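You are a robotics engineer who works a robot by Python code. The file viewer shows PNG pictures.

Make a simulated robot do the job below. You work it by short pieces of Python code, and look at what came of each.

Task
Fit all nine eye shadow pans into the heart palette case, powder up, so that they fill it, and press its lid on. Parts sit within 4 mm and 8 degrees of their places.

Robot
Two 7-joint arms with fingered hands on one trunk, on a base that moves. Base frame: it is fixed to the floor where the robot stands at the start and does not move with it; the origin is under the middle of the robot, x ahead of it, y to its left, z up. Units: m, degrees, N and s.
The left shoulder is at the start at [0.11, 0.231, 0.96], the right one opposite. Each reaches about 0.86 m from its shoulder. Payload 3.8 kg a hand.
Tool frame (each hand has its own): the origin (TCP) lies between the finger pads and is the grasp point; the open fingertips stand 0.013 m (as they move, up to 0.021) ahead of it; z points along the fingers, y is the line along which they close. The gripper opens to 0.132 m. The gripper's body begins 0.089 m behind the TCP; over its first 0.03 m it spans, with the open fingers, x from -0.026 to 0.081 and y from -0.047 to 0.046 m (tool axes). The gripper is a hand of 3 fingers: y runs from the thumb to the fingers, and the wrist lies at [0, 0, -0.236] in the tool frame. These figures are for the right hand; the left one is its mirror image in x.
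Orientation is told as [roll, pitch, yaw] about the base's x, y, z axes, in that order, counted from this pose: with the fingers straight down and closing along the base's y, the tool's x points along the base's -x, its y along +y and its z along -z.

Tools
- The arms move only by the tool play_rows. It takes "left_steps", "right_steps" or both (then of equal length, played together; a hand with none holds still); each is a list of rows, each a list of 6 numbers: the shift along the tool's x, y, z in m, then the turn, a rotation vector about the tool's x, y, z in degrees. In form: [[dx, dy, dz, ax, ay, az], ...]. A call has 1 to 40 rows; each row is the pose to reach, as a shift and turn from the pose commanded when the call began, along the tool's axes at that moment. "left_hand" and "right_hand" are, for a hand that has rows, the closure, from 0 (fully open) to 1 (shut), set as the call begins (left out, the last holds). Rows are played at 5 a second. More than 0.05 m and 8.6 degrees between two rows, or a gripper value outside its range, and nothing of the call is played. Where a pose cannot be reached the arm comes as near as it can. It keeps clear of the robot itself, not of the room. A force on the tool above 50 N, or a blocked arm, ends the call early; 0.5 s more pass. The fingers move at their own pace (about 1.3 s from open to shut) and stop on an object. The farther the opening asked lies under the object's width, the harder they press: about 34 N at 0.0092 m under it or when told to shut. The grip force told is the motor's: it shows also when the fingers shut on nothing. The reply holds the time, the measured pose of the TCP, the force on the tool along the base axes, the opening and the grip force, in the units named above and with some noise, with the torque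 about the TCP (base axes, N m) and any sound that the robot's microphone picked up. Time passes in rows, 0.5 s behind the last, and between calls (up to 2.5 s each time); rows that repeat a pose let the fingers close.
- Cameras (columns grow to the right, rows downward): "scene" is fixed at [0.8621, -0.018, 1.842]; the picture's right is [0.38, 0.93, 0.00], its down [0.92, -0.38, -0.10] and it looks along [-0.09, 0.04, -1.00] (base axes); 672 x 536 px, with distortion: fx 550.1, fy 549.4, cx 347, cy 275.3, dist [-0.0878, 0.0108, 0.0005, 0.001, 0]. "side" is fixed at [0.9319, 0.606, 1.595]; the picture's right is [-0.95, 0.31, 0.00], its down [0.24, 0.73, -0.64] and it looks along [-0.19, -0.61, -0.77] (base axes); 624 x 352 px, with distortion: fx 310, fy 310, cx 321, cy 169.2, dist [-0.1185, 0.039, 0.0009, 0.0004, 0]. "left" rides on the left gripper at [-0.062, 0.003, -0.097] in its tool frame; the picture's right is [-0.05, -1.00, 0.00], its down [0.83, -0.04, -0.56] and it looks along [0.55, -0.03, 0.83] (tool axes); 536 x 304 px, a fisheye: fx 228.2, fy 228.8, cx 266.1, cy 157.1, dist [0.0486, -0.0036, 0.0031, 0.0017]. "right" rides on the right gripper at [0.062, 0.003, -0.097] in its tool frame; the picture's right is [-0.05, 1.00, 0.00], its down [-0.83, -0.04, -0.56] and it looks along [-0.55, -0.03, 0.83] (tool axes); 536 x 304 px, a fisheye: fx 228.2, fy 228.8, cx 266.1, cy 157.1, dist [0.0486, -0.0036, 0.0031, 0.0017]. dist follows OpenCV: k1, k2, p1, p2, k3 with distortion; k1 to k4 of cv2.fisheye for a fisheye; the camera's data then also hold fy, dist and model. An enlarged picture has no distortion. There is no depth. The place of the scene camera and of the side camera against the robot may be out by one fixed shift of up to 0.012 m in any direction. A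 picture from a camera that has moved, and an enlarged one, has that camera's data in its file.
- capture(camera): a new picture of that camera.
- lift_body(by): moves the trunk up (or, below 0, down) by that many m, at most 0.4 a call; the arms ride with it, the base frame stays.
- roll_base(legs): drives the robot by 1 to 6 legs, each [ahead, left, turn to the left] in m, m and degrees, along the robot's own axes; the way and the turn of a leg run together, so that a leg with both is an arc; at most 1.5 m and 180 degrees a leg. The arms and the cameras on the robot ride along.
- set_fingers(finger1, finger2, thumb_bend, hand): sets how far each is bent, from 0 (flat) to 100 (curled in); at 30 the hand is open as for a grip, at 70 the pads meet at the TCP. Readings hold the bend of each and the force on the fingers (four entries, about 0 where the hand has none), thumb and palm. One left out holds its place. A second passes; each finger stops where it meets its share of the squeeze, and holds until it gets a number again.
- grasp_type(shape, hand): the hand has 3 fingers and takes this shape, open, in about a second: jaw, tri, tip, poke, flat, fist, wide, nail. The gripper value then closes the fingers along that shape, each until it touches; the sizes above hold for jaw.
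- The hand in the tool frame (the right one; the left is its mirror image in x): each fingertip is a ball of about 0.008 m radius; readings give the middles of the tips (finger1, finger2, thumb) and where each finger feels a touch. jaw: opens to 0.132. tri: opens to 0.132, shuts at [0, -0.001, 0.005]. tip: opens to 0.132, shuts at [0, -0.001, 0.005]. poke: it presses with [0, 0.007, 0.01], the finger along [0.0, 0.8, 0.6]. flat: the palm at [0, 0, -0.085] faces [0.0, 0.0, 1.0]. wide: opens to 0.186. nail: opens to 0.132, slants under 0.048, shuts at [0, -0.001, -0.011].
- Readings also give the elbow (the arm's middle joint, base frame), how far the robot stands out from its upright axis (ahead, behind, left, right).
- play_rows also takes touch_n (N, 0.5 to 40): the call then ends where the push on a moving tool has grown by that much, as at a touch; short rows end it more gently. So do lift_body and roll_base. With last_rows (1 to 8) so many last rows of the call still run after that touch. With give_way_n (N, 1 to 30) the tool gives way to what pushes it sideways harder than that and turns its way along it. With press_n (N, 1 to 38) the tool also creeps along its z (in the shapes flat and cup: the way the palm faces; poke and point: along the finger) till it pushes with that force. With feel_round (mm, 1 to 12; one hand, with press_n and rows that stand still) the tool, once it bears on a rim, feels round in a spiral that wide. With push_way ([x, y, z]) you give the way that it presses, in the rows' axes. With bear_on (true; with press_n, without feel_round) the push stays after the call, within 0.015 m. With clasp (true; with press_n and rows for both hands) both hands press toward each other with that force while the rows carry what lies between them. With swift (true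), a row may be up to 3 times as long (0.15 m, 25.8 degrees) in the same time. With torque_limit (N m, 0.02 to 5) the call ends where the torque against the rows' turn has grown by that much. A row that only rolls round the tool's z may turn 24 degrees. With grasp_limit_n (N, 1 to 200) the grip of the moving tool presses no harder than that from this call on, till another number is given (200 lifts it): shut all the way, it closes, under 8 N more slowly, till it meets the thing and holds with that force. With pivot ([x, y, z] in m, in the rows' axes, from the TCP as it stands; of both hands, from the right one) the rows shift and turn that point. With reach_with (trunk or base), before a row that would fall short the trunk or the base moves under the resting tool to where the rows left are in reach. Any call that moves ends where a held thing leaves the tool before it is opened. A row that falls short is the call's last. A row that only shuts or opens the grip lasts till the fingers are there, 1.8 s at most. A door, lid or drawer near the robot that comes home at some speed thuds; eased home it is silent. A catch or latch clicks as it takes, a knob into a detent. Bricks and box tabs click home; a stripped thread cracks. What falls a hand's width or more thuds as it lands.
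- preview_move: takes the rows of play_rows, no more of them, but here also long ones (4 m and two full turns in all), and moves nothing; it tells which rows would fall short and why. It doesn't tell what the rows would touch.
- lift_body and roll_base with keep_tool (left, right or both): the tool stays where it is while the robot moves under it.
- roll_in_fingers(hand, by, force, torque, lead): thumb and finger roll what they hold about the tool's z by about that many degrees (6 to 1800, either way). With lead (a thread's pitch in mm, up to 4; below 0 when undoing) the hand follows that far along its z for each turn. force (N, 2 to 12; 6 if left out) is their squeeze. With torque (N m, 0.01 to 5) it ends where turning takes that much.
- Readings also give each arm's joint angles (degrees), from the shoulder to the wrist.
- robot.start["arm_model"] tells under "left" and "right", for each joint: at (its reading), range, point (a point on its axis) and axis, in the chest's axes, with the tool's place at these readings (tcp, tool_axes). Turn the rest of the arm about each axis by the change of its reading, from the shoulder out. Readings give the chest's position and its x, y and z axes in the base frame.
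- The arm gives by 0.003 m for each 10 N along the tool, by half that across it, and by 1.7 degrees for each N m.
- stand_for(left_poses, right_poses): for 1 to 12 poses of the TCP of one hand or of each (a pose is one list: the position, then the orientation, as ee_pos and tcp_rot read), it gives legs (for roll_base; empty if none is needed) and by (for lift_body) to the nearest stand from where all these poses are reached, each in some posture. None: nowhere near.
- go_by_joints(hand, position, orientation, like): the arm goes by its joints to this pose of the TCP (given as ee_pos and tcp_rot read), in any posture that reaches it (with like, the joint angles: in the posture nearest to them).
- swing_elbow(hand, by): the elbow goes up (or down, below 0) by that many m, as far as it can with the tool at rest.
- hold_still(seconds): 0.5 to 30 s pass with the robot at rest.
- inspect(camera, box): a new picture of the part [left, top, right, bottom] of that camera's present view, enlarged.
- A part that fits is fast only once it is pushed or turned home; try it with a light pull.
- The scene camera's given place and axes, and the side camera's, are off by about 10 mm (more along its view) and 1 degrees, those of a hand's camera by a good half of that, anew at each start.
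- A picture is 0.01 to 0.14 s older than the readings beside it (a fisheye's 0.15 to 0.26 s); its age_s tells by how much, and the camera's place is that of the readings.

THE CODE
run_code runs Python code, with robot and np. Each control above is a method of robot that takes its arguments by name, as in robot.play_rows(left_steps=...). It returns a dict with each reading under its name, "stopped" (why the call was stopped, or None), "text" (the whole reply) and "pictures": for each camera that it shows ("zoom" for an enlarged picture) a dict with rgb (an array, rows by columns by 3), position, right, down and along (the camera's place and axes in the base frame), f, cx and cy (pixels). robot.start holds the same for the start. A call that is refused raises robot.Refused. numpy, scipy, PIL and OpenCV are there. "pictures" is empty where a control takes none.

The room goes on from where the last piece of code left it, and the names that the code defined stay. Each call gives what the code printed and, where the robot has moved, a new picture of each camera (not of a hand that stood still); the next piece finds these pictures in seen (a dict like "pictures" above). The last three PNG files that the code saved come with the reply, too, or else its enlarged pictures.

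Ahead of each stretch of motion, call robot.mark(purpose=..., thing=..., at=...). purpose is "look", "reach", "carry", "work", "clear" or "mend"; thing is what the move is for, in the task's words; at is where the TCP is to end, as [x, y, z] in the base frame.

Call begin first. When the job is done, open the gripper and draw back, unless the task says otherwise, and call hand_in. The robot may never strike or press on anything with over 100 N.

Request:
begin()

```text
The code runs in /workdir/runs/start0.
t: 0.0
left_ee_pos: [0.5437, 0.2049, 1.0443]
left_tcp_rot: [-0.1, 0.0, 0.0]
left_ft_force: [0.2, -0.7, -0.1]
left_wrist_torque: [0.02, 0.02, 0.01]
left_opening: 0.1318
left_gripper_force: 0.1
left_shape: jaw
left_bend: [30.0, 30.0, 30.0]
left_finger forces: [0.1, 0.0, 0.0, 0.0, 0.0, 0.0]
left_fingertips: [[-0.0124, 0.0745, 0.0052], [0.0118, 0.0742, 0.0051], [0.0, -0.075, 0.0038]]
left_joint angles: [160.8, 64.5, -88.1, 70.5, -62.2, 115.2, -45.4]
left_elbow: [0.3359, 0.3697, 1.1402]
right_ee_pos: [0.4105, -0.1574, 1.0749]
right_tcp_rot: [0.1, -0.1, 0.0]
right_ft_force: [-1.0, 0.1, -0.7]
right_wrist_torque: [-0.01, -0.01, 0.01]
right_opening: 0.1317
right_gripper_force: 0.1
right_shape: jaw
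right_bend: [30.0, 30.0, 30.0]
right_finger forces: [0.0, 0.0, 0.0, 0.1, 0.0, 0.0]
right_fingertips: [[0.0121, 0.0744, 0.0057], [-0.0122, 0.0737, 0.0043], [-0.0003, -0.0749, 0.0041]]
right_joint angles: [169.6, 69.8, -82.4, 93.8, 133.1, -115.2, -20.3]
right_elbow: [0.2997, -0.3968, 1.1671]
trunk travel left (down, up): [-0.239, 0.242]
robot x, y, heading: [0.0002, -0.0008, -0.1]
stands out: [0.631, 0.299, 0.441, 0.462]
chest position: [0.0654, -0.0014, 0.9447]
chest axes: [[0.8098, 0.0, -0.5867], [0.0, 1.0, 0.0], [0.5867, 0.0, 0.8098]]
at 0 s; pictures: scene, right, left, side
```

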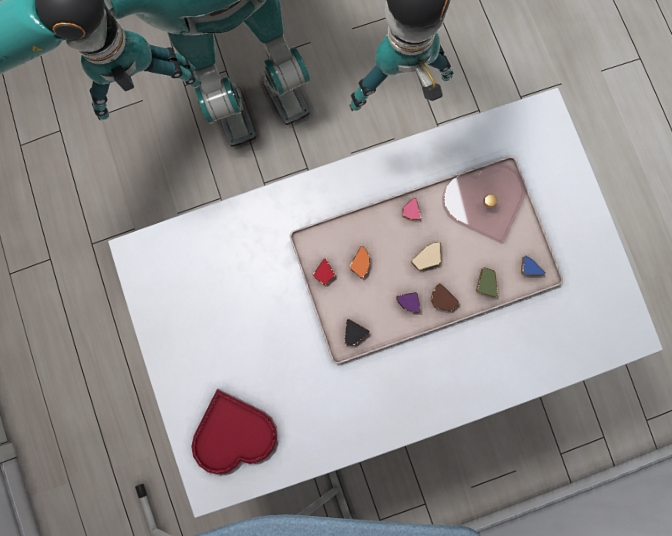

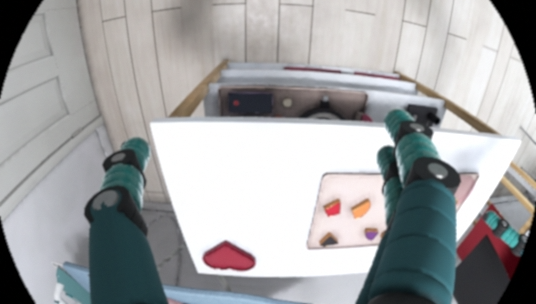

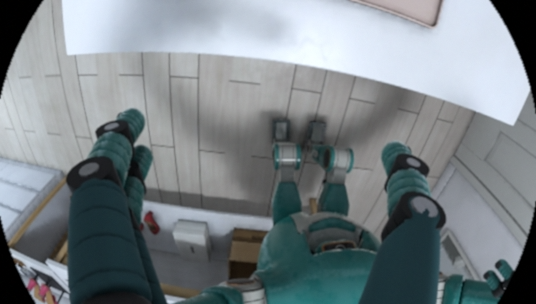

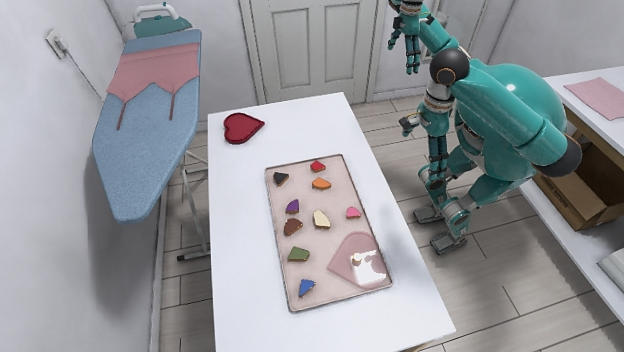

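```python
import json
print(robot.start.keys())
for k,v in robot.start.items():
    if k not in('pictures','text'): print(k,v)
for k,p in robot.start['pictures'].items():
    print(k,{a:(b if a!='rgb' else b.shape) for a,b in p.items()})
r=robot.inspect(camera='scene',box=[180,375,292,487])
print({a:(b if a!='rgb' else b.shape) for a,b in r['pictures']['zoom'].items()})
r=robot.inspect(camera='scene',box=[280,140,580,380])
r=robot.inspect(camera='side',box=[250,140,410,320])
```

```text
dict_keys(['stopped', 'text', 't', 'left_ee_pos', 'left_tcp_rot', 'left_ft_force', 'left_wrist_torque', 'left_opening', 'left_gripper_force', 'left_shape', 'left_bend', 'left_finger forces', 'left_fingertips', 'left_joint angles', 'left_elbow', 'right_ee_pos', 'right_tcp_rot', 'right_ft_force', 'right_wrist_torque', 'right_opening', 'right_gripper_force', 'right_shape', 'right_bend', 'right_finger forces', 'right_fingertips', 'right_joint angles', 'right_elbow', 'trunk travel left (down, up)', 'robot x, y, heading', 'stands out', 'chest position', 'chest axes', 'pictures', 'arm_model'])
stopped None
t 0.0
left_ee_pos [0.5437, 0.2049, 1.0443]
left_tcp_rot [-0.1, 0.0, 0.0]
left_ft_force [0.2, -0.7, -0.1]
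left_wrist_torque [0.02, 0.02, 0.01]
left_opening 0.1318
left_gripper_force 0.1
left_shape jaw
left_bend [30.0, 30.0, 30.0]
left_finger forces [0.1, 0.0, 0.0, 0.0, 0.0, 0.0]
left_fingertips [[-0.0124, 0.0745, 0.0052], [0.0118, 0.0742, 0.0051], [0.0, -0.075, 0.0038]]
left_joint angles [160.8, 64.5, -88.1, 70.5, -62.2, 115.2, -45.4]
left_elbow [0.3359, 0.3697, 1.1402]
right_ee_pos [0.4105, -0.1574, 1.0749]
right_tcp_rot [0.1, -0.1, 0.0]
right_ft_force [-1.0, 0.1, -0.7]
right_wrist_torque [-0.01, -0.01, 0.01]
right_opening 0.1317
right_gripper_force 0.1
right_shape jaw
right_bend [30.0, 30.0, 30.0]
right_finger forces [0.0, 0.0, 0.0, 0.1, 0.0, 0.0]
right_fingertips [[0.0121, 0.0744, 0.0057], [-0.0122, 0.0737, 0.0043], [-0.0003, -0.0749, 0.0041]]
right_joint angles [169.6, 69.8, -82.4, 93.8, 133.1, -115.2, -20.3]
right_elbow [0.2997, -0.3968, 1.1671]
trunk travel left (down, up) [-0.239, 0.242]
robot x, y, heading [0.0002, -0.0008, -0.1]
stands out [0.631, 0.299, 0.441, 0.462]
chest position [0.0654, -0.0014, 0.9447]
chest axes [[0.8098, 0.0, -0.5867], [0.0, 1.0, 0.0], [0.5867, 0.0, 0.8098]]
arm_model {'left': {'at': [160.76, 64.54, -88.05, 70.52, -62.15, 115.16, -45.4], 'range': [[-66.0, 170.0], [-23.0, 147.0], [-147.0, 147.0], [2.0, 144.0], [-164.0, 164.0], [-115.0, 115.0], [-172.0, 172.0]], 'point': [[0.02, 0.1739, 0.0], [0.0267, 0.2312, 0.0379], [0.0483, 0.2809, 0.118], [0.1049, 0.3715, 0.319], [0.135, 0.3338, 0.4062], [0.1902, 0.2053, 0.5525], [0.2225, 0.2052, 0.508]], 'axis': [[0.0, -0.9553, -0.2955], [-0.9441, -0.0974, 0.3149], [-0.2233, -0.5137, -0.8284], [0.9518, 0.0684, -0.2989], [-0.2726, 0.6351, -0.7228], [0.5688, 0.7123, 0.4113], [-0.5864, 0.0006, 0.81]], 'slides': [False, False, False, False, False, False, False], 'tcp': [0.3288, 0.2051, 0.3611], 'tool_axes': [[-0.81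, -0.0004, -0.5864], [0.0001, 1.0, -0.0007], [0.5864, -0.0006, -0.81]]}, 'right': {'at': [169.6, 69.84, -82.42, 93.85, 133.07, -115.17, -20.35], 'range': [[-66.0, 170.0], [-23.0, 147.0], [-147.0, 147.0], [2.0, 144.0], [-164.0, 164.0], [-115.0, 115.0], [-172.0, 172.0]], 'point': [[0.02, -0.1739, 0.0], [0.0237, -0.231, 0.0387], [0.0343, -0.2874, 0.1165], [0.0594, -0.395, 0.3155], [0.0631, -0.3298, 0.3909], [0.0642, -0.1582, 0.4982], [0.0965, -0.1582, 0.4536]], 'axis': [[0.0, -0.9553, 0.2955], [0.9836, -0.0534, -0.1725], [0.1096, -0.5831, 0.805], [-0.9939, -0.054, 0.0961], [0.0052, 0.8479, 0.5301], [0.7592, -0.3483, 0.5498], [0.5868, 0.0012, -0.8097]], 'slides': [False, False, False, False, False, False, False], 'tcp': [0.2029, -0.158, 0.3068], 'tool_axes': [[-0.8097, 0.0007, -0.5868], [-0.0001, 1.0, 0.0013], [0.5868, 0.0012, -0.8097]]}}
scene {'position': array([ 0.8621, -0.018 ,  1.842 ]), 'right': array([0.3768, 0.9263, 0.    ]), 'down': array([ 0.9221, -0.3751, -0.095 ]), 'along': array([-0.088 ,  0.0358, -0.9955]), 'f': 550.1, 'cx': 347.0, 'cy': 275.3, 'fy': 549.4, 'dist': array([-0.0878,  0.0108,  0.0005,  0.001 ,  0.    ]), 'model': 'radial', 'age_s': 0.043, 'rgb': (536, 672, 3)}
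right {'position': array([ 0.346 , -0.1543,  1.1731]), 'right': array([0.0532, 0.9986, 0.0014]), 'down': array([ 0.8298, -0.045 ,  0.5564]), 'along': array([ 0.5557, -0.0284, -0.8309]), 'f': 228.2, 'cx': 266.1, 'cy': 157.1, 'fy': 228.8, 'dist': array([ 0.0486, -0.0036,  0.0031,  0.0017]), 'model': 'fisheye', 'age_s': 0.261, 'rgb': (304, 536, 3)}
left {'position': array([0.607 , 0.2084, 1.1428]), 'right': array([ 5.140e-02, -9.986e-01,  3.000e-04]), 'down': array([-0.8304, -0.0426,  0.5554]), 'along': array([-0.5547, -0.0287, -0.8316]), 'f': 228.2, 'cx': 266.1, 'cy': 157.1, 'fy': 228.8, 'dist': array([ 0.0486, -0.0036,  0.0031,  0.0017]), 'model': 'fisheye', 'age_s': 0.223, 'rgb': (304, 536, 3)}
side {'position': array([0.9319, 0.606 , 1.595 ]), 'right': array([-0.952 ,  0.3062,  0.    ]), 'down': array([ 0.2364,  0.7349, -0.6356]), 'along': array([-0.1947, -0.6051, -0.772 ]), 'f': 310.0, 'cx': 321.0, 'cy': 169.2, 'fy': 310.0, 'dist': array([-0.1185,  0.039 ,  0.0009,  0.0004,  0.    ]), 'model': 'radial', 'age_s': 0.021, 'rgb': (352, 624, 3)}
{'position': array([ 0.8621, -0.018 ,  1.842 ]), 'right': array([0.3768, 0.9263, 0.    ]), 'down': array([ 0.9221, -0.3751, -0.095 ]), 'along': array([-0.088 ,  0.0358, -0.9955]), 'f': 2540.6, 'cx': 858.0, 'cy': -462.9, 'age_s': 0.043, 'rgb': (538, 672, 3)}
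at 0 s; pictures: 002_zoom.png, 003_zoom.png, 004_zoom.png
```

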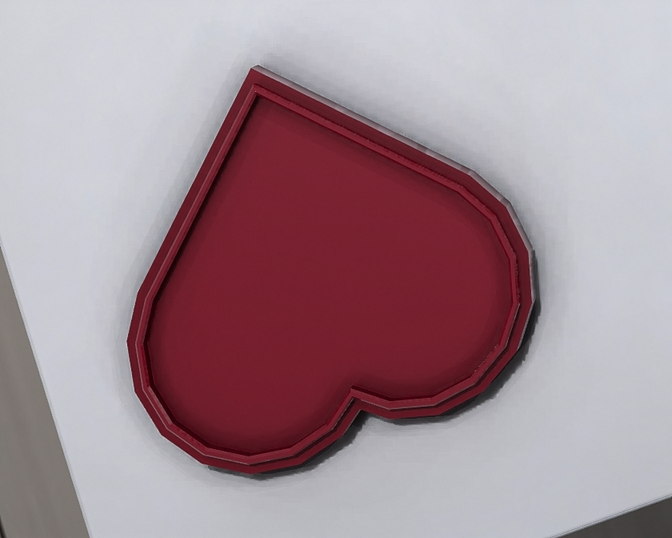

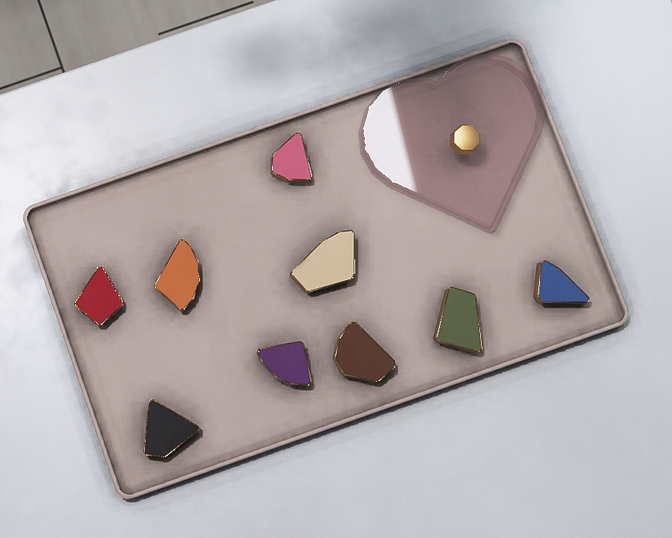

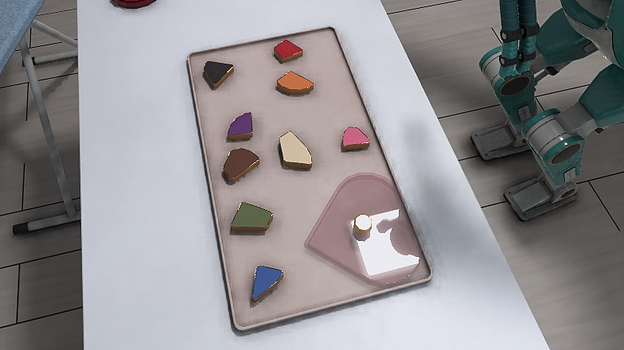

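```python
import cv2, pickle, os
from PIL import Image
print(os.getcwd())
def zoom(cam,box):
    return robot.inspect(camera=cam,box=box)['pictures']['zoom']
def ray(p,u,v):
    u=np.asarray(u,float);v=np.asarray(v,float)
    f=p['f'];fy=p.get('fy',f)
    if 'dist' in p and p['dist'] is not None:
        K=np.array([[f,0,p['cx']],[0,fy,p['cy']],[0,0,1]])
        pts=np.stack([u.ravel(),v.ravel()],-1).reshape(-1,1,2)
        if p['model']=='fisheye': n=cv2.fisheye.undistortPoints(pts,K,np.array(p['dist']))
        else: n=cv2.undistortPoints(pts,K,np.array(p['dist']))
        x=n[:,0,0].reshape(u.shape);y=n[:,0,1].reshape(u.shape)
    else:
        x=(u-p['cx'])/f;y=(v-p['cy'])/fy
    d=x[...,None]*p['right']+y[...,None]*p['down']+p['along']
    return d
def onz(p,u,v,z):
    d=ray(p,u,v); t=(z-p['position'][2])/d[...,2]
    return p['position']+d*t[...,None]
def proj(p,P):
    P=np.asarray(P,float); q=P-p['position']
    R=np.array([p['right'],p['down'],p['along']]).T
    c=q@np.linalg.inv(R).T
    f=p['f'];fy=p.get('fy',f)
    if 'dist' in p and p['dist'] is not None:
        K=np.array([[f,0,p['cx']],[0,fy,p['cy']],[0,0,1]])
        if p['model']=='fisheye': o,_=cv2.fisheye.projectPoints(c.reshape(-1,1,3),np.zeros(3),np.zeros(3),K,np.array(p['dist']))
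        else: o,_=cv2.projectPoints(c.reshape(-1,1,3),np.zeros(3),np.zeros(3),K,np.array(p['dist']))
        return o.reshape(P.shape[:-1]+(2,))
    return np.stack([p['cx']+f*c[...,0]/c[...,2],p['cy']+fy*c[...,1]/c[...,2]],-1)
def tri(obs):
    A=np.zeros((3,3));b=np.zeros(3);ds=[]
    for p,u,v in obs:
        d=ray(p,u,v);d/=np.linalg.norm(d);M=np.eye(3)-np.outer(d,d);A+=M;b+=M@p['position'];ds.append((M,p['position']))
    X=np.linalg.solve(A,b)
    return X,[round(float(np.linalg.norm(M@(X-o))),4) for M,o in ds]
S0=robot.start['pictures']
px={'red':(324,271),'orange':(360,262),'black':(356,332),'purple':(409,302),'brown':(445,298),'cream':(427,256),'pink':(412,209),'green':(487,282),'blue':(533,266)}
Z={}
for k,(u,v) in px.items():
    Z[k]=zoom('scene',[u-56,v-45,u+56,v+45])
    print(k,Z[k]['f'],Z[k]['rgb'].shape)
tiles=[]
for k in px:
    im=Z[k]['rgb'];h,w=im.shape[:2]
    tiles.append(im[h//2-150:h//2+150,w//2-150:w//2+150])
M=np.vstack([np.hstack(tiles[i*3:i*3+3]) for i in range(3)])
Image.fromarray(M).save('pans.png')
Z['case']=zoom('scene',[180,385,292,478])
Z['lid']=zoom('scene',[430,155,542,245])
Image.fromarray(Z['case']['rgb']).save('case.png')
Image.fromarray(Z['lid']['rgb']).save('lid.png')
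print(Z['case']['f'],Z['lid']['f'])
```

```text
/workdir/runs/start0
red 3275.4 (538, 672, 3)
orange 3275.4 (538, 672, 3)
black 3265.8 (538, 672, 3)
purple 3265.8 (538, 672, 3)
brown 3259.4 (538, 672, 3)
cream 3262.6 (538, 672, 3)
pink 3249.9 (538, 672, 3)
green 3242.4 (538, 672, 3)
blue 3197.7 (538, 672, 3)
3053.8 3218.6
at 0 s; pictures: pans.png, case.png, lid.png
```

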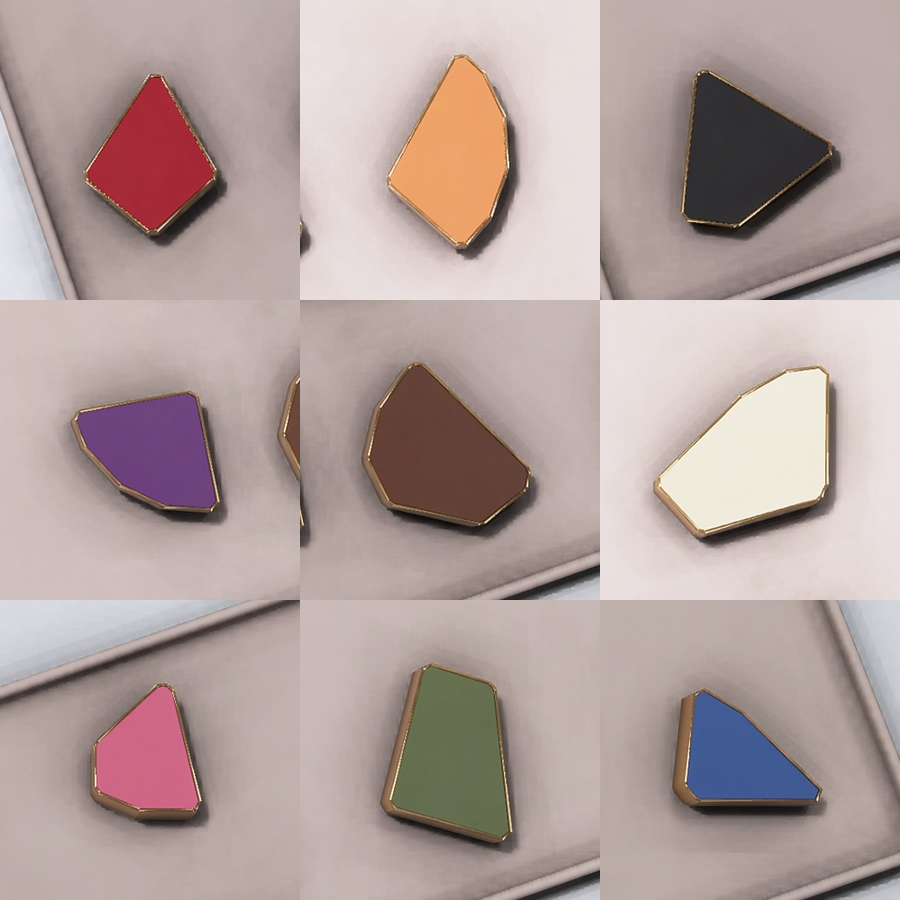

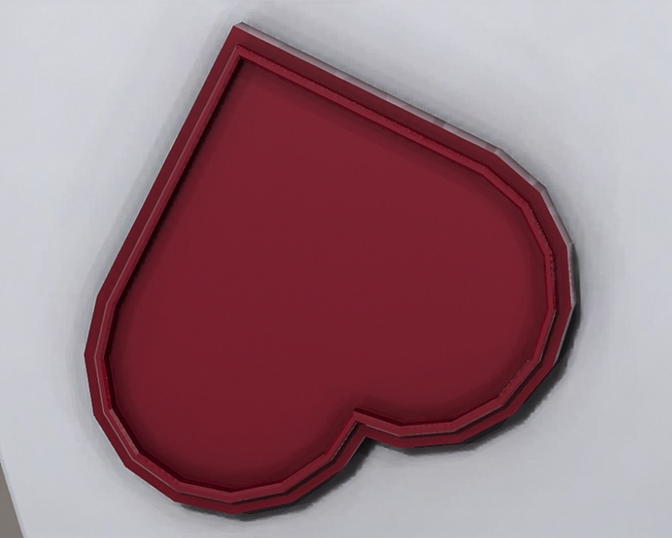

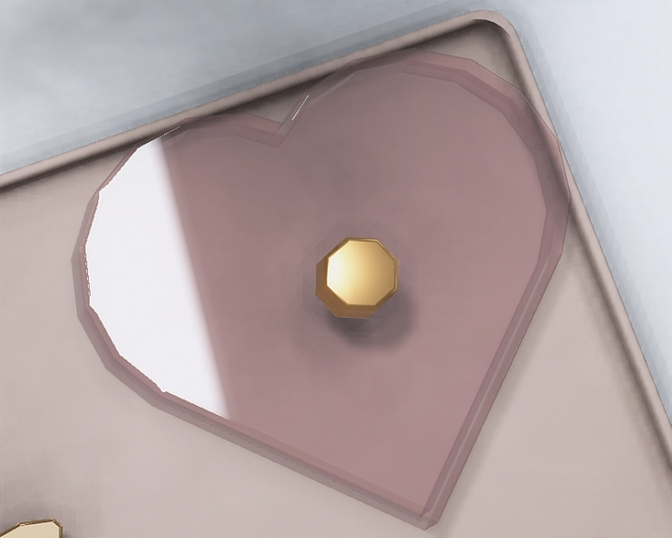

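```python
ZS={}
ZS['case']=zoom('side',[192,100,296,158])
ZS['lid']=zoom('side',[300,228,404,292])
ZS['a']=zoom('side',[262,152,366,210])
ZS['b']=zoom('side',[268,190,372,248])
ZS['c']=zoom('side',[260,243,364,315])
for k in ZS: print(k,ZS[k]['f'],ZS[k]['rgb'].shape)
Image.fromarray(np.vstack([ZS['case']['rgb'],ZS['lid']['rgb']])).save('s1.png')
Image.fromarray(np.vstack([ZS['a']['rgb'],ZS['b']['rgb'],ZS['c']['rgb']])).save('s2.png')
```

```text
case 1799.9 (350, 624, 3)
lid 1623.1 (350, 624, 3)
a 1850.4 (350, 624, 3)
b 1840.6 (350, 624, 3)
c 1431.0 (350, 624, 3)
at 0 s; pictures: s1.png, s2.png
```

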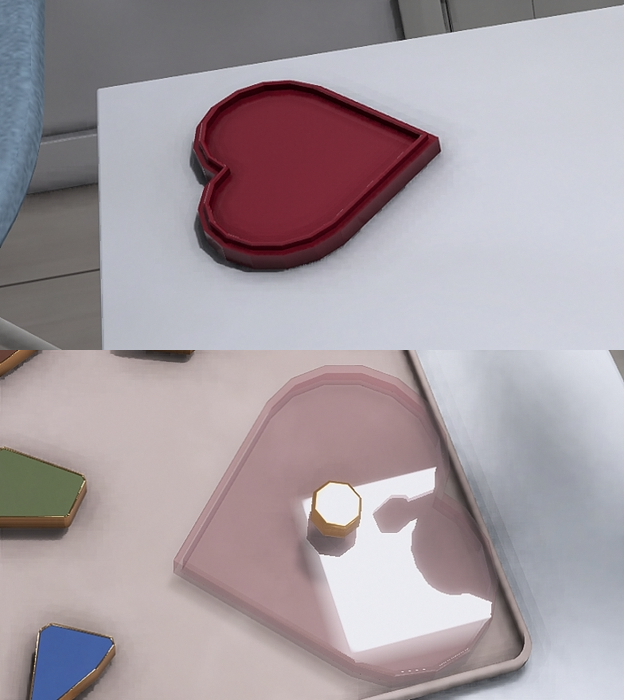

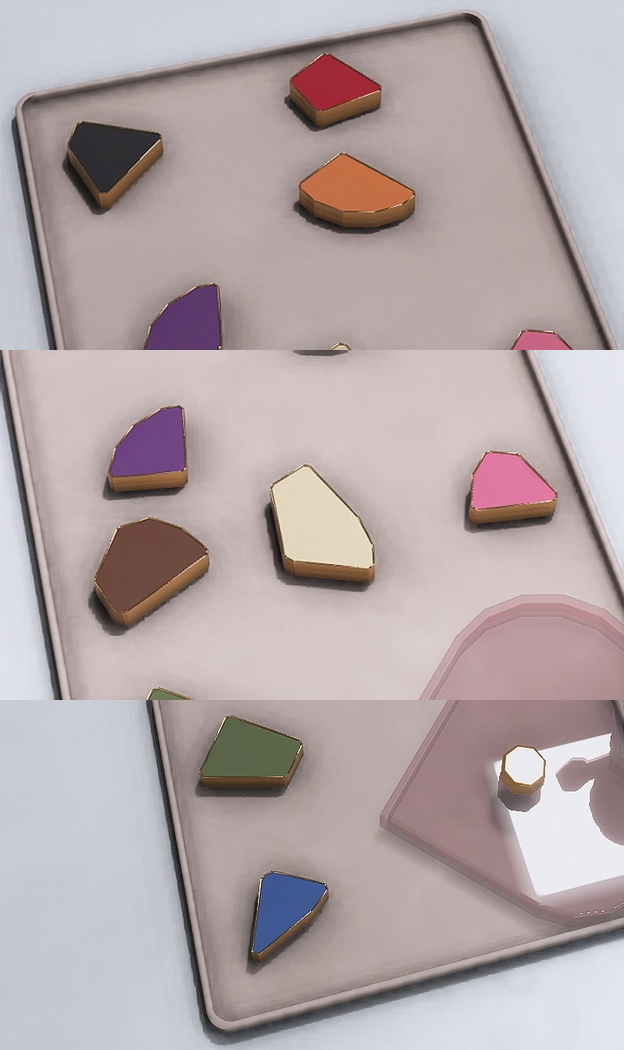

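```python
from scipy import ndimage as ndi
def seg(p,u,v,tol=18):
    im=cv2.GaussianBlur(p['rgb'],(0,0),0.8)
    lab=cv2.cvtColor(im,cv2.COLOR_RGB2LAB).astype(float)
    u=int(u);v=int(v)
    c=np.median(lab[v-4:v+5,u-4:u+5].reshape(-1,3),0)
    d=np.sqrt(((lab-c)**2*np.array([0.5,1.5,1.5])).sum(-1))
    m=d<tol
    m=ndi.binary_opening(m,iterations=2)
    l,n=ndi.label(m); m=ndi.binary_fill_holes(l==l[v,u])
    return m
MS={k:seg(Z[k],336,272) for k in px}
sidepx={'red':('a',333,82),'orange':('a',355,185),'black':('a',112,152),'purple':('b',155,100),'brown':('b',145,212),'cream':('b',318,170),'pink':('b',510,135),'green':('c',250,48),'blue':('c',287,207)}
C3={}
for k in px:
    ys,xs=np.nonzero(MS[k]); s,u,v=sidepx[k]; m2=seg(ZS[s],u,v); y2,x2=np.nonzero(m2)
    X,e=tri([(Z[k],xs.mean(),ys.mean()),(ZS[s],x2.mean(),y2.mean())]);C3[k]=X
    print(k,len(xs),len(x2),X.round(4),e)
print('knob',tri([(Z['lid'],361,272),(ZS['lid'],337,503-350)]))
print('case tip outer',tri([(Z['case'],234,27),(ZS['case'],440,138)]))
print('case tip lip',tri([(Z['case'],237,46),(ZS['case'],427,133)]))
print('case notch',tri([(Z['case'],354,410),(ZS['case'],227,167)]))
for a,b in [((109,240),(343,93)),((558,87),(455,331)),((195,517),(208,114))]:
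    print('table',tri([(S0['scene'],*a),(S0['side'],*b)]))
```

```text
red 10386 2627 [ 0.7477 -0.0184  0.8218] [0.0033, 0.0033]
orange 13054 3764 [0.7569 0.0522 0.8208] [0.0029, 0.0029]
black 13224 3665 [ 0.8735 -0.0083  0.8233] [0.0025, 0.0025]
purple 10461 3475 [0.8601 0.1082 0.8216] [0.0018, 0.0018]
brown 15784 7007 [0.8794 0.17   0.8179] [0.0013, 0.0013]
cream 16965 6455 [0.7947 0.1737 0.8191] [0.002, 0.002]
pink 8369 3123 [0.7002 0.1801 0.8183] [0.0025, 0.0025]
green 14207 4180 [0.8841 0.2581 0.8203] [0.0007, 0.0007]
blue 8218 3038 [0.8889 0.3472 0.8195] [0.0, 0.0]
knob (array([0.74264755, 0.32049976, 0.83892315]), [0.0011, 0.0011])
case tip outer (array([ 0.87200093, -0.28262886,  0.82102928]), [0.0053, 0.0053])
case tip lip (array([ 0.87873135, -0.28233887,  0.82742963]), [0.0046, 0.0046])
case notch (array([ 1.0022113 , -0.288498  ,  0.82825037]), [0.0035, 0.0035])
table (array([ 0.52378552, -0.38332645,  0.80039352]), [0.007, 0.007])
table (array([0.57490179, 0.56086817, 0.79237091]), [0.0006, 0.0006])
table (array([ 1.07534975, -0.40892541,  0.81485043]), [0.005, 0.005])
at 0 s; pictures: none, as the robot has not moved
```

```python
def rect(p,cx,cy,z,half,res=0.0002):
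    # top view: image right = +y... as seen from above with x down
    n=int(round(2*half/res))
    a=(np.arange(n)-(n-1)/2)*res
    X,Y=np.meshgrid(cx+a,cy+a,indexing='ij')
    P=np.stack([X,Y,np.full_like(X,z)],-1)
    uv=proj(p,P).astype(np.float32)
    return cv2.remap(p['rgb'],uv[...,0],uv[...,1],cv2.INTER_CUBIC)
ZT=0.820
POLY={}
tiles=[]
for k in px:
    m=MS[k].astype(np.uint8)
    cs,_=cv2.findContours(m,cv2.RETR_EXTERNAL,cv2.CHAIN_APPROX_NONE)
    c=max(cs,key=len)
    ap=cv2.approxPolyDP(c,1.6,True)[:,0]
    P=onz(Z[k],ap[:,0],ap[:,1],ZT)[:,:2]
    POLY[k]=P
    cen=P.mean(0)
    im=rect(Z[k],cen[0],cen[1],ZT,0.04,0.0002).copy()
    q=((P-cen)/0.0002+199.5)[:,::-1]
    for i,a in enumerate(q):
        cv2.circle(im,tuple(np.round(a).astype(int)),2,(0,255,255),-1)
    tiles.append(im)
    L=np.linalg.norm(np.roll(P,-1,0)-P,axis=1)
    print(k,len(P),(L*1000).round(1), 'area',cv2.contourArea((P*1000).astype(np.float32)))
Image.fromarray(np.vstack([np.hstack(tiles[i*3:i*3+3]) for i in range(3)])).save('pans_r.png')
cc=onz(Z['case'],330,280,0.82);print(cc)
im=rect(Z['case'],cc[0],cc[1],0.82,0.1,0.0002)
Image.fromarray(np.clip(im.astype(float)*1.7,0,255).astype(np.uint8)).save('case_r.png')
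```

```text
red 11 [ 2.9 34.7  1.6  2.5 20.3  2.8  2.  22.8  1.6 29.5  4.7] area 1013.2443881262443
orange 10 [ 3.  42.4  1.6 28.   2.5 11.1 15.5 16.1 14.3  8.9] area 1286.5657658203272
black 10 [ 2.7  2.  40.1  2.7 13.1  2.4 33.9  2.8 34.2  9.8] area 1246.6212034425698
purple 11 [ 1.6  7.7 16.7 15.  12.8  2.2 31.8  2.   3.1 31.3  1.8] area 1004.2013828763738
brown 18 [ 5.  14.5 13.5  1.6 14.2 17.4  1.3  8.6  1.3  1.3  9.   1.3  6.6  1.1
  4.9  2.2 46.5  2.5] area 1535.4407166931778
cream 11 [ 9.6 16.  36.8  2.6 18.3  2.3 34.9  3.   3.9 34.4  2.9] area 1704.9189144736156
pink 11 [ 2.2 25.5 13.6  4.3 11.  16.6  2.1  1.9 34.3  2.1  1.9] area 853.1056991424412
green 17 [ 3.4 42.1  1.   3.1 32.6  2.9  3.2  0.9  6.   8.   1.2 10.6  1.4 10.3
  3.5  3.3 18.6] area 1406.19292491721
blue 7 [28.4  5.  36.9  2.6 34.8 12.6  2.9] area 824.3636608235538
[ 0.96534244 -0.283462    0.82      ]
at 0 s; pictures: pans_r.png, case_r.png
```

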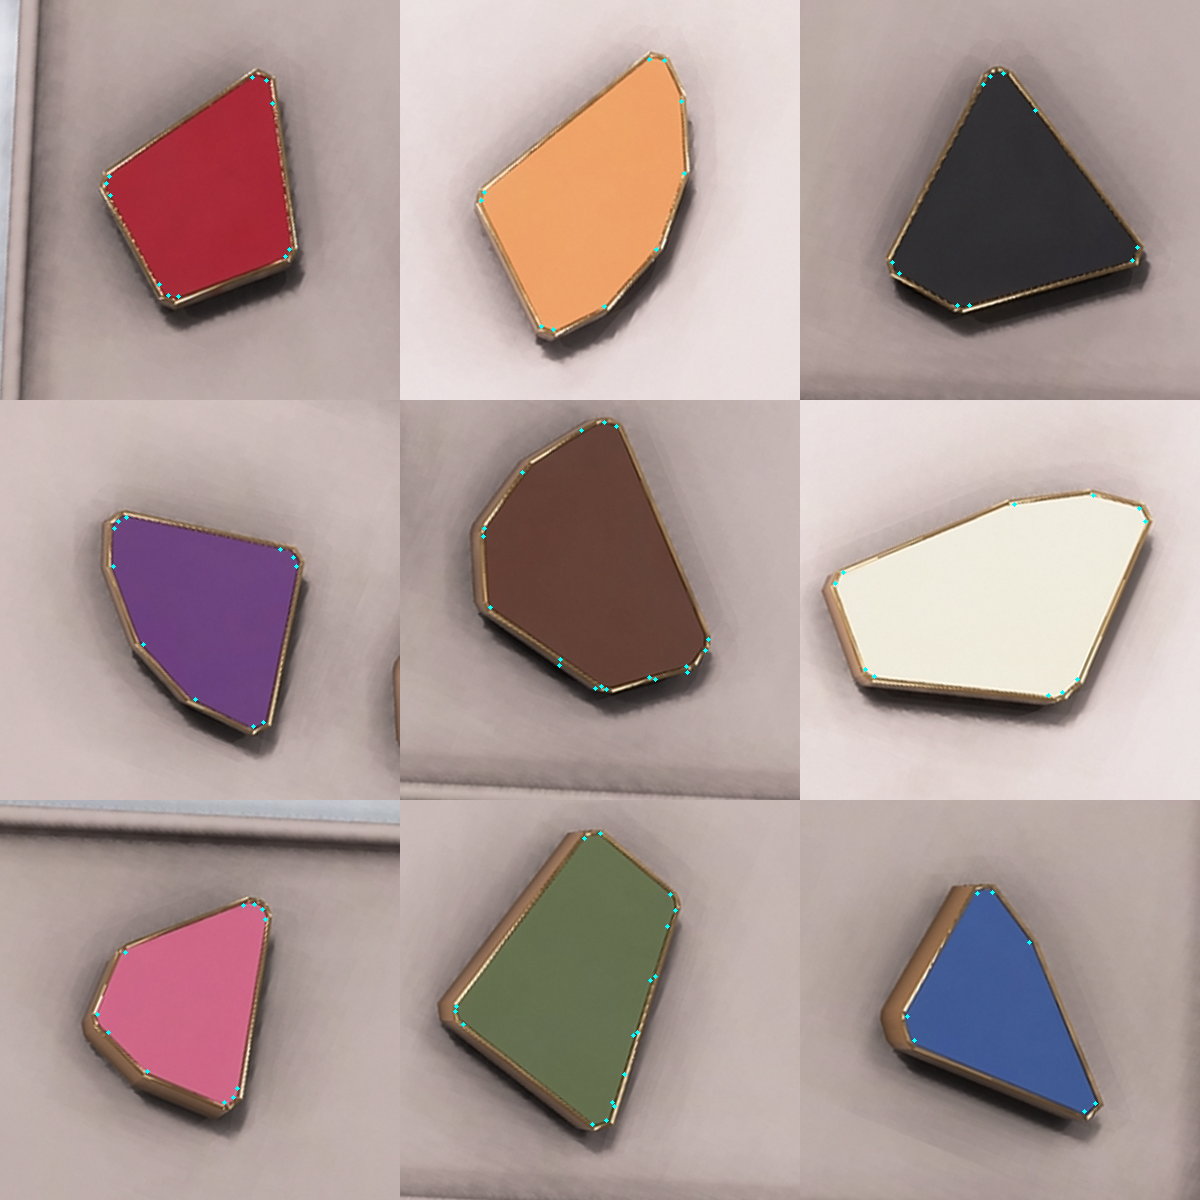

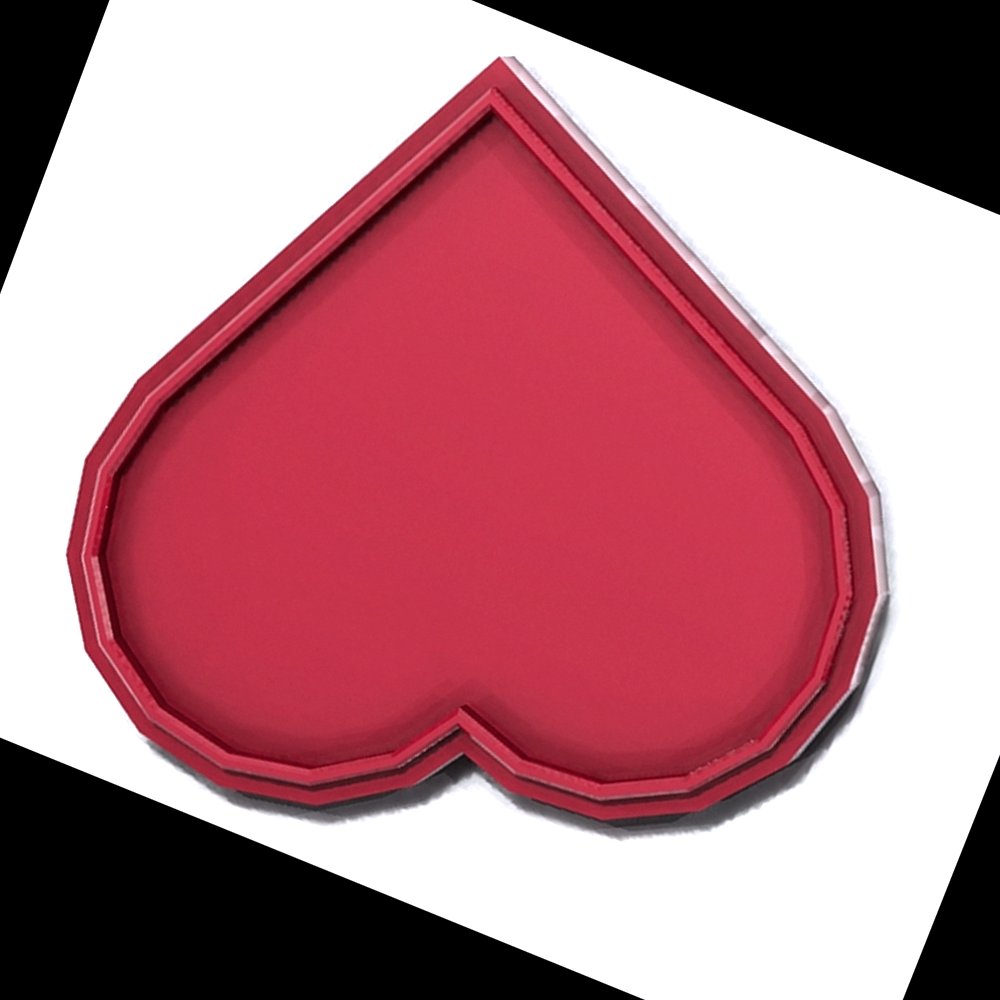

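```python
man={'red':[(258,69),(274,77),(298,249),(291,261),(174,303),(163,299),(101,188),(104,174)],
'orange':[(652,53),(668,57),(687,100),(690,174),(662,251),(608,312),(553,337),(540,333),(477,203),(481,190)],
'black':[(991,68),(1003,68),(1143,248),(1138,262),(960,312),(893,278),(887,262)],
'purple':[(123,511),(294,547),(302,563),(269,725),(255,733),(193,703),(138,647),(108,568),(109,521)],
'brown':[(604,418),(620,424),(710,637),(709,652),(693,671),(606,693),(594,689),(487,610),(481,528),(526,465)],
'cream':[(1093,490),(1145,507),(1151,520),(1080,686),(1058,700),(875,683),(863,675),(832,583),(839,571),(1013,500)],
'pink':[(251,897),(265,902),(270,914),(240,1099),(226,1108),(145,1075),(94,1023),(93,1012),(122,949)],
'green':[(584,833),(601,831),(677,893),(680,906),(611,1123),(594,1130),(454,1020),(453,1006)],
'blue':[(976,887),(994,886),(1034,941),(1102,1104),(1090,1117),(909,1044),(902,1017)]}
def area(P): return 0.5*np.sum(P[:,0]*np.roll(P[:,1],-1)-P[:,1]*np.roll(P[:,0],-1))
def centroid(P):
    c=P[:,0]*np.roll(P[:,1],-1)-P[:,1]*np.roll(P[:,0],-1)
    return ((P+np.roll(P,-1,0))*c[:,None]).sum(0)/(3*c.sum())
OUT={}
for i,k in enumerate(px):
    q=np.array(man[k],float)-[400*(i%3),400*(i//3)]
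    P=POLY[k].mean(0)+(q[:,::-1]-199.5)*0.0002
    if area(P)<0:P=P[::-1]
    OUT[k]=P
hq=np.array([(494,105),(790,436),(828,508),(839,594),(820,684),(760,750),(685,778),(602,783),(524,759),(462,706),(397,752),(316,768),(232,755),(162,710),(115,638),(100,556),(114,476),(160,408)],float)
H=cc[:2]+(hq[:,::-1]-499.5)*0.0002
if area(H)<0:H=H[::-1]
print(area(H)*1e6,sum(area(P) for P in OUT.values())*1e6)
print((np.linalg.norm(np.roll(H,-1,0)-H,axis=1)*1000).round(1))
for k,P in OUT.items():
    e=np.roll(P,-1,0)-P
    a=np.degrees(np.arctan2(e[:,1],e[:,0]))
    print(k,centroid(P).round(4),[(round(l*1000,1),int(round(x))) for l,x in zip(np.linalg.norm(e,axis=1),a)])
try:
    import shapely;print('shapely')
except Exception as e:print(e)
try:
    import numba;print('numba')
except Exception as e:print(e)
print(os.cpu_count())
```

```text
13212.89999999993 11976.620000000046
[16.4 16.2 16.7 17.2 16.6 17.  16.5 15.9 16.3 16.3 16.6 16.  17.8 18.4
 17.3 16.3 88.8 90.2]
red [ 0.7508 -0.0186] [(np.float64(2.9), -12), (np.float64(25.4), 29), (np.float64(2.3), 70), (np.float64(24.9), 110), (np.float64(2.8), 150), (np.float64(34.7), -172), (np.float64(3.6), -117), (np.float64(37.3), -56)]
orange [0.7599 0.0521] [(np.float64(2.7), -17), (np.float64(28.9), 26), (np.float64(2.7), 73), (np.float64(12.1), 114), (np.float64(16.3), 138), (np.float64(16.4), 160), (np.float64(14.8), -178), (np.float64(9.4), -156), (np.float64(3.3), -104), (np.float64(43.8), -51)]
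black [ 0.8763 -0.0087] [(np.float64(3.4), 21), (np.float64(15.0), 63), (np.float64(37.0), 106), (np.float64(3.0), 160), (np.float64(45.6), -142), (np.float64(2.4), -90), (np.float64(44.0), -28)]
purple [0.8618 0.1082] [(np.float64(9.4), -1), (np.float64(16.9), 21), (np.float64(15.7), 44), (np.float64(13.8), 64), (np.float64(3.2), 120), (np.float64(33.1), 168), (np.float64(3.6), -153), (np.float64(34.9), -102), (np.float64(3.4), -54)]
brown [0.8807 0.1696] [(np.float64(15.5), -36), (np.float64(16.4), 4), (np.float64(26.6), 54), (np.float64(2.5), 72), (np.float64(17.9), 104), (np.float64(5.0), 140), (np.float64(3.0), 176), (np.float64(46.2), -157), (np.float64(3.4), -111), (np.float64(18.2), -59)]
cream [0.7967 0.1734] [(np.float64(37.6), -68), (np.float64(2.8), -30), (np.float64(19.4), 19), (np.float64(2.9), 56), (np.float64(36.8), 85), (np.float64(5.2), 122), (np.float64(36.1), 157), (np.float64(2.9), -155), (np.float64(10.9), -108), (np.float64(16.1), -83)]
pink [0.7029 0.1795] [(np.float64(13.9), -25), (np.float64(2.2), 5), (np.float64(14.6), 44), (np.float64(17.5), 68), (np.float64(3.3), 123), (np.float64(37.5), 171), (np.float64(2.6), -157), (np.float64(3.0), -110), (np.float64(27.8), -68)]
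green [0.8847 0.2583] [(np.float64(2.8), 4), (np.float64(35.6), 52), (np.float64(3.7), 112), (np.float64(45.5), 162), (np.float64(2.7), -167), (np.float64(19.6), -129), (np.float64(3.4), -83), (np.float64(43.4), -37)]
blue [0.8889 0.3473] [(np.float64(5.6), 15), (np.float64(39.0), 68), (np.float64(3.5), 137), (np.float64(35.3), -157), (np.float64(13.6), -144), (np.float64(3.6), -87), (np.float64(29.9), -30)]
No module named 'shapely'
No module named 'numba'
2
at 0 s; pictures: none, as the robot has not moved
```

```python
import time
names=list(px)
CEN={k:centroid(OUT[k]) for k in names}
LOC={k:(OUT[k]-CEN[k])*1000 for k in names}
HC=centroid(H);HL=(H-HC)*1000
def R2(a): 
    a=np.radians(a);return np.array([[np.cos(a),-np.sin(a)],[np.sin(a),np.cos(a)]])
def offset(P,d):
    e=np.roll(P,-1,0)-P;e/=np.linalg.norm(e,axis=1)[:,None];n=np.stack([e[:,1],-e[:,0]],1)
    n0=np.roll(n,1,0)
    return P+d*(n+n0)/(1+(n*n0).sum(1))[:,None]
N=176;res=1.0
def ras(P,n,c):
    im=np.zeros((n*4,n*4),np.uint8)
    cv2.fillPoly(im,[np.round(((P[:,::-1]/res+c)*4+1.5)*16).astype(np.int32)],255,shift=4)
    return cv2.resize(im,(n,n),interpolation=cv2.INTER_AREA).astype(np.float32)/255
angs=np.arange(0,360,3)
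K={}
for k in names:
    K[k]=[]
    for a in angs:
        P=LOC[k]@R2(a).T
        body=ras(offset(P,-0.2),85,42); ring=ras(offset(P,3.2),85,42)-ras(offset(P,1.2),85,42)
        K[k].append((ring-4*body,ring.sum()))
occ0=1-ras(HL,N,N//2)
def cands(occ,k,top=3):
    out=[]
    for a,(ker,rs) in zip(angs,K[k]):
        s=cv2.filter2D(occ,-1,ker,borderType=cv2.BORDER_REPLICATE)
        _,mx,_,loc=cv2.minMaxLoc(s)
        out.append((mx,a,loc[1]-N//2,loc[0]-N//2,rs))
    out.sort(reverse=True);sel=[]
    for o in out:
        if all(abs((o[1]-q[1]+180)%360-180)>10 or np.hypot(o[2]-q[2],o[3]-q[3])>6 for q in sel): sel.append(o)
        if len(sel)>=top:break
    return sel
t=time.time()
beam=[(0,{},occ0)]
for depth in range(9):
    nb={}
    for sc,pl,occ in beam:
        for k in names:
            if k in pl:continue
            for mx,a,x,y,rs in cands(occ,k,4):
                p2=dict(pl);p2[k]=(a,x,y)
                key=tuple(sorted((kk,v[0]//12,v[1]//6,v[2]//6) for kk,v in p2.items()))
                s=sc+mx-0.5*rs
                if key not in nb or nb[key][0]<s: nb[key]=(s,p2,occ,k)
    L=sorted(nb.values(),key=lambda z:-z[0])[:14]
    beam=[]
    for s,p2,occ,k in L:
        a,x,y=p2[k]
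        beam.append((s,p2,np.clip(occ+ras(LOC[k]@R2(a).T+[x,y],N,N//2),0,1)))
    print(depth,round(time.time()-t),[round(b[0]) for b in beam[:6]])
COL={'red':(200,30,50),'orange':(240,140,60),'black':(50,50,50),'purple':(120,60,140),'brown':(110,65,50),'cream':(235,225,190),'pink':(230,100,150),'green':(90,115,70),'blue':(60,90,170)}
def draw(pl,s=3):
    im=np.full((180*s,180*s,3),255,np.uint8)
    f=lambda P:np.round((P[:,::-1]+90)*s*16).astype(np.int32)
    cv2.polylines(im,[f(HL)],True,(0,0,0),1,cv2.LINE_AA,shift=4)
    for k,(a,x,y) in pl.items():
        P=LOC[k]@R2(a).T+[x,y]
        cv2.fillPoly(im,[f(P)],COL[k],cv2.LINE_AA,shift=4)
    for k,(a,x,y) in pl.items():
        cv2.polylines(im,[f(LOC[k]@R2(a).T+[x,y])],True,(0,0,0),1,cv2.LINE_AA,shift=4)
    return im
Image.fromarray(np.vstack([np.hstack([draw(b[1]) for b in beam[i:i+2]]) for i in (0,2)])).save('sol.png')
print(beam[0][1])
```

```text
0 4 [10, 6, -5, -7, -10, -11]
1 54 [11, 3, -1, -1, -2, -2]
2 101 [27, 21, 20, 17, 17, 16]
3 141 [39, 34, 33, 29, 26, 22]
4 176 [32, 31, 28, 27, 25, 25]
5 203 [47, 45, 44, 40, 32, 24]
6 224 [63, 61, 55, 47, 46, 42]
7 235 [86, 79, 78, 77, 73, 73]
8 240 [122, 108, 95, 91, 85, 83]
{'green': (np.int64(261), -52, 6), 'cream': (np.int64(291), -10, 44), 'purple': (np.int64(105), 31, 52), 'pink': (np.int64(12), 36, 22), 'orange': (np.int64(237), 23, -54), 'brown': (np.int64(162), 25, -21), 'blue': (np.int64(111), -15, -49), 'red': (np.int64(9), 3, 11), 'black': (np.int64(27), -23, -10)}
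at 0 s; pictures: sol.png
```

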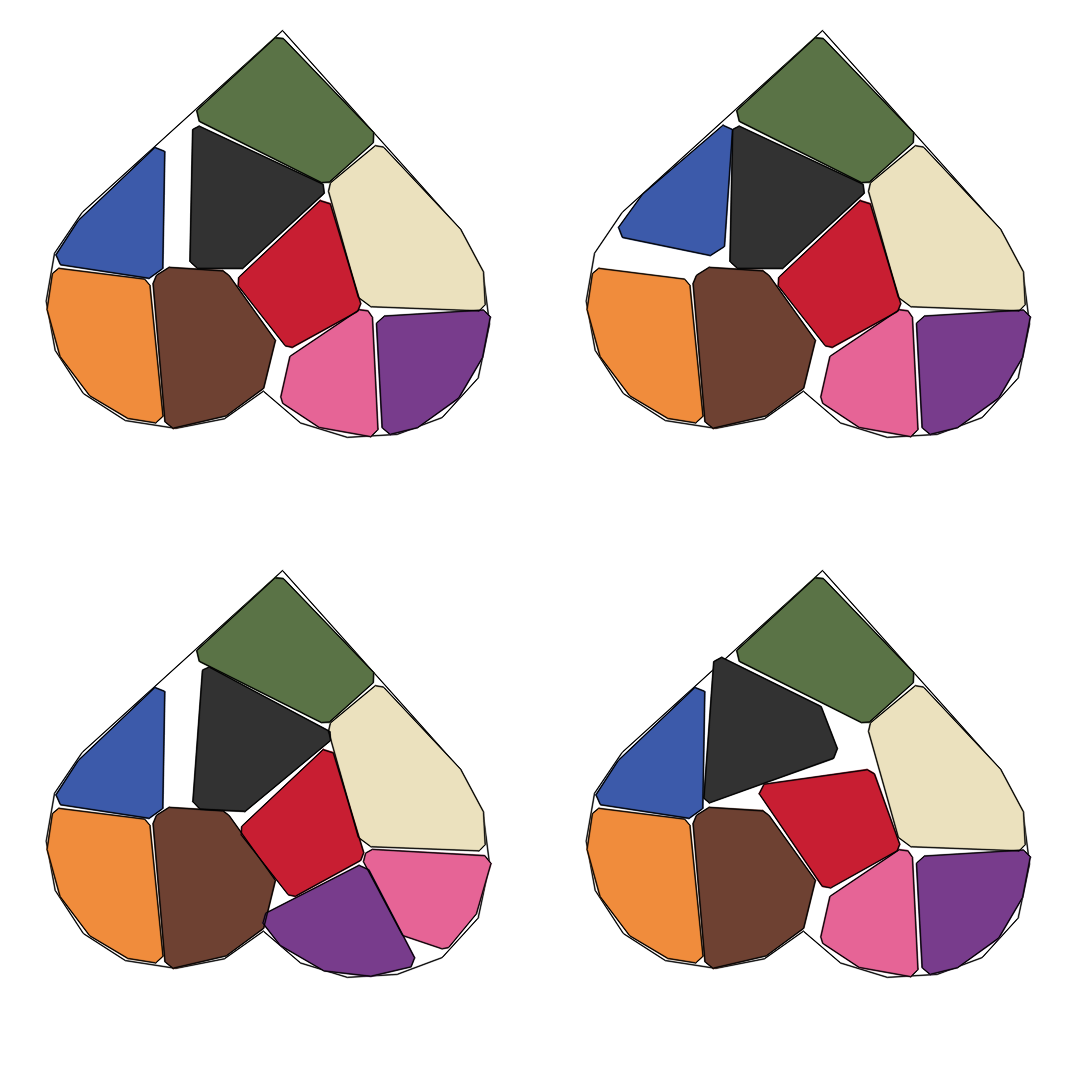

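```python
from scipy.optimize import least_squares, minimize
def sep(A,B):
    best=-1e9
    for P,Q in((A,B),(B,A)):
        e=np.roll(P,-1,0)-P;e=e/np.linalg.norm(e,axis=1)[:,None];n=np.stack([e[:,1],-e[:,0]],1)
        d=(n@Q.T).min(1)-(n*P).sum(1);best=max(best,d.max())
    return best
def sdist(Pts,Poly):
    # signed distance, + inside
    a=Poly;b=np.roll(Poly,-1,0);e=b-a
    d=Pts[:,None]-a[None];t=np.clip((d*e).sum(-1)/(e*e).sum(-1),0,1)
    dist=np.linalg.norm(d-t[...,None]*e,axis=-1).min(1)
    y=Pts[:,1][:,None];x=Pts[:,0][:,None]
    cond=(a[:,1]>y)!=(b[:,1]>y)
    xi=a[:,0]+(y-a[:,1])*e[:,0]/np.where(e[:,1]==0,1e-9,e[:,1])
    ins=(cond&(x<xi)).sum(1)%2==1
    return np.where(ins,dist,-dist)
def dense(P,st=2.0):
    o=[]
    for a,b in zip(P,np.roll(P,-1,0)):
        n=max(1,int(np.linalg.norm(b-a)/st));o+= [a+(b-a)*i/n for i in range(n)]
    return np.array(o)
DL={k:dense(LOC[k],3) for k in names}
x0=np.array([beam[0][1][k] for k in names],float).ravel()
def place(x,D): return {k:D[k]@R2(x[3*i]).T+x[3*i+1:3*i+3] for i,k in enumerate(names)}
P0=place(x0,LOC)
pairs=[(a,b) for i,a in enumerate(names) for b in names[i+1:] if sep(P0[a],P0[b])<12]
def resid(x,g=3.2,gw=2.2,Hh=None):
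    Hh=HL if Hh is None else Hh
    P=place(x,LOC);D=place(x,DL);r=[]
    for a,b in pairs:
        r.append(np.maximum(0,g+sdist(D[a],P[b]))**1.5);r.append(np.maximum(0,g+sdist(D[b],P[a]))**1.5)
    for k in names: r.append(1.4*np.maximum(0,gw-sdist(D[k],Hh))**1.5)
    return np.concatenate(r)
s=least_squares(resid,x0,max_nfev=60);xs=s.x
SOL={k:tuple(xs[3*i:3*i+3]) for i,k in enumerate(names)}
P=place(xs,LOC)
for a,b in pairs:
    d=sep(P[a],P[b])
    if d<5:print(a,b,round(d,2))
for k in names:print(k,np.round(SOL[k],1),round(sdist(P[k],HL).min(),2))
Image.fromarray(draw(SOL,6)).save('sol.png')
```

```text
red black 1.76
red brown 0.86
red cream 1.34
red pink 1.91
red green 2.62
orange brown 1.37
orange blue 1.6
black brown 1.32
black green 1.61
black blue 1.59
purple cream 1.66
purple pink 1.75
brown pink 1.42
brown blue 1.21
cream pink 1.09
cream green 1.63
red [5.9 0.  9. ] 18.9
orange [232.6  21.5 -54.8] 0.24
black [ 24.5 -24.2 -14.9] 0.32
purple [96.3 33.4 49.1] -0.17
brown [158.9  25.2 -21.3] 0.09
cream [288.6  -8.   44.8] -0.15
pink [ 4.3 34.4 18. ] 0.39
green [259.3 -51.4   6.5] 0.68
blue [108.9 -17.1 -46.9] 0.5
at 0 s; pictures: sol.png
```

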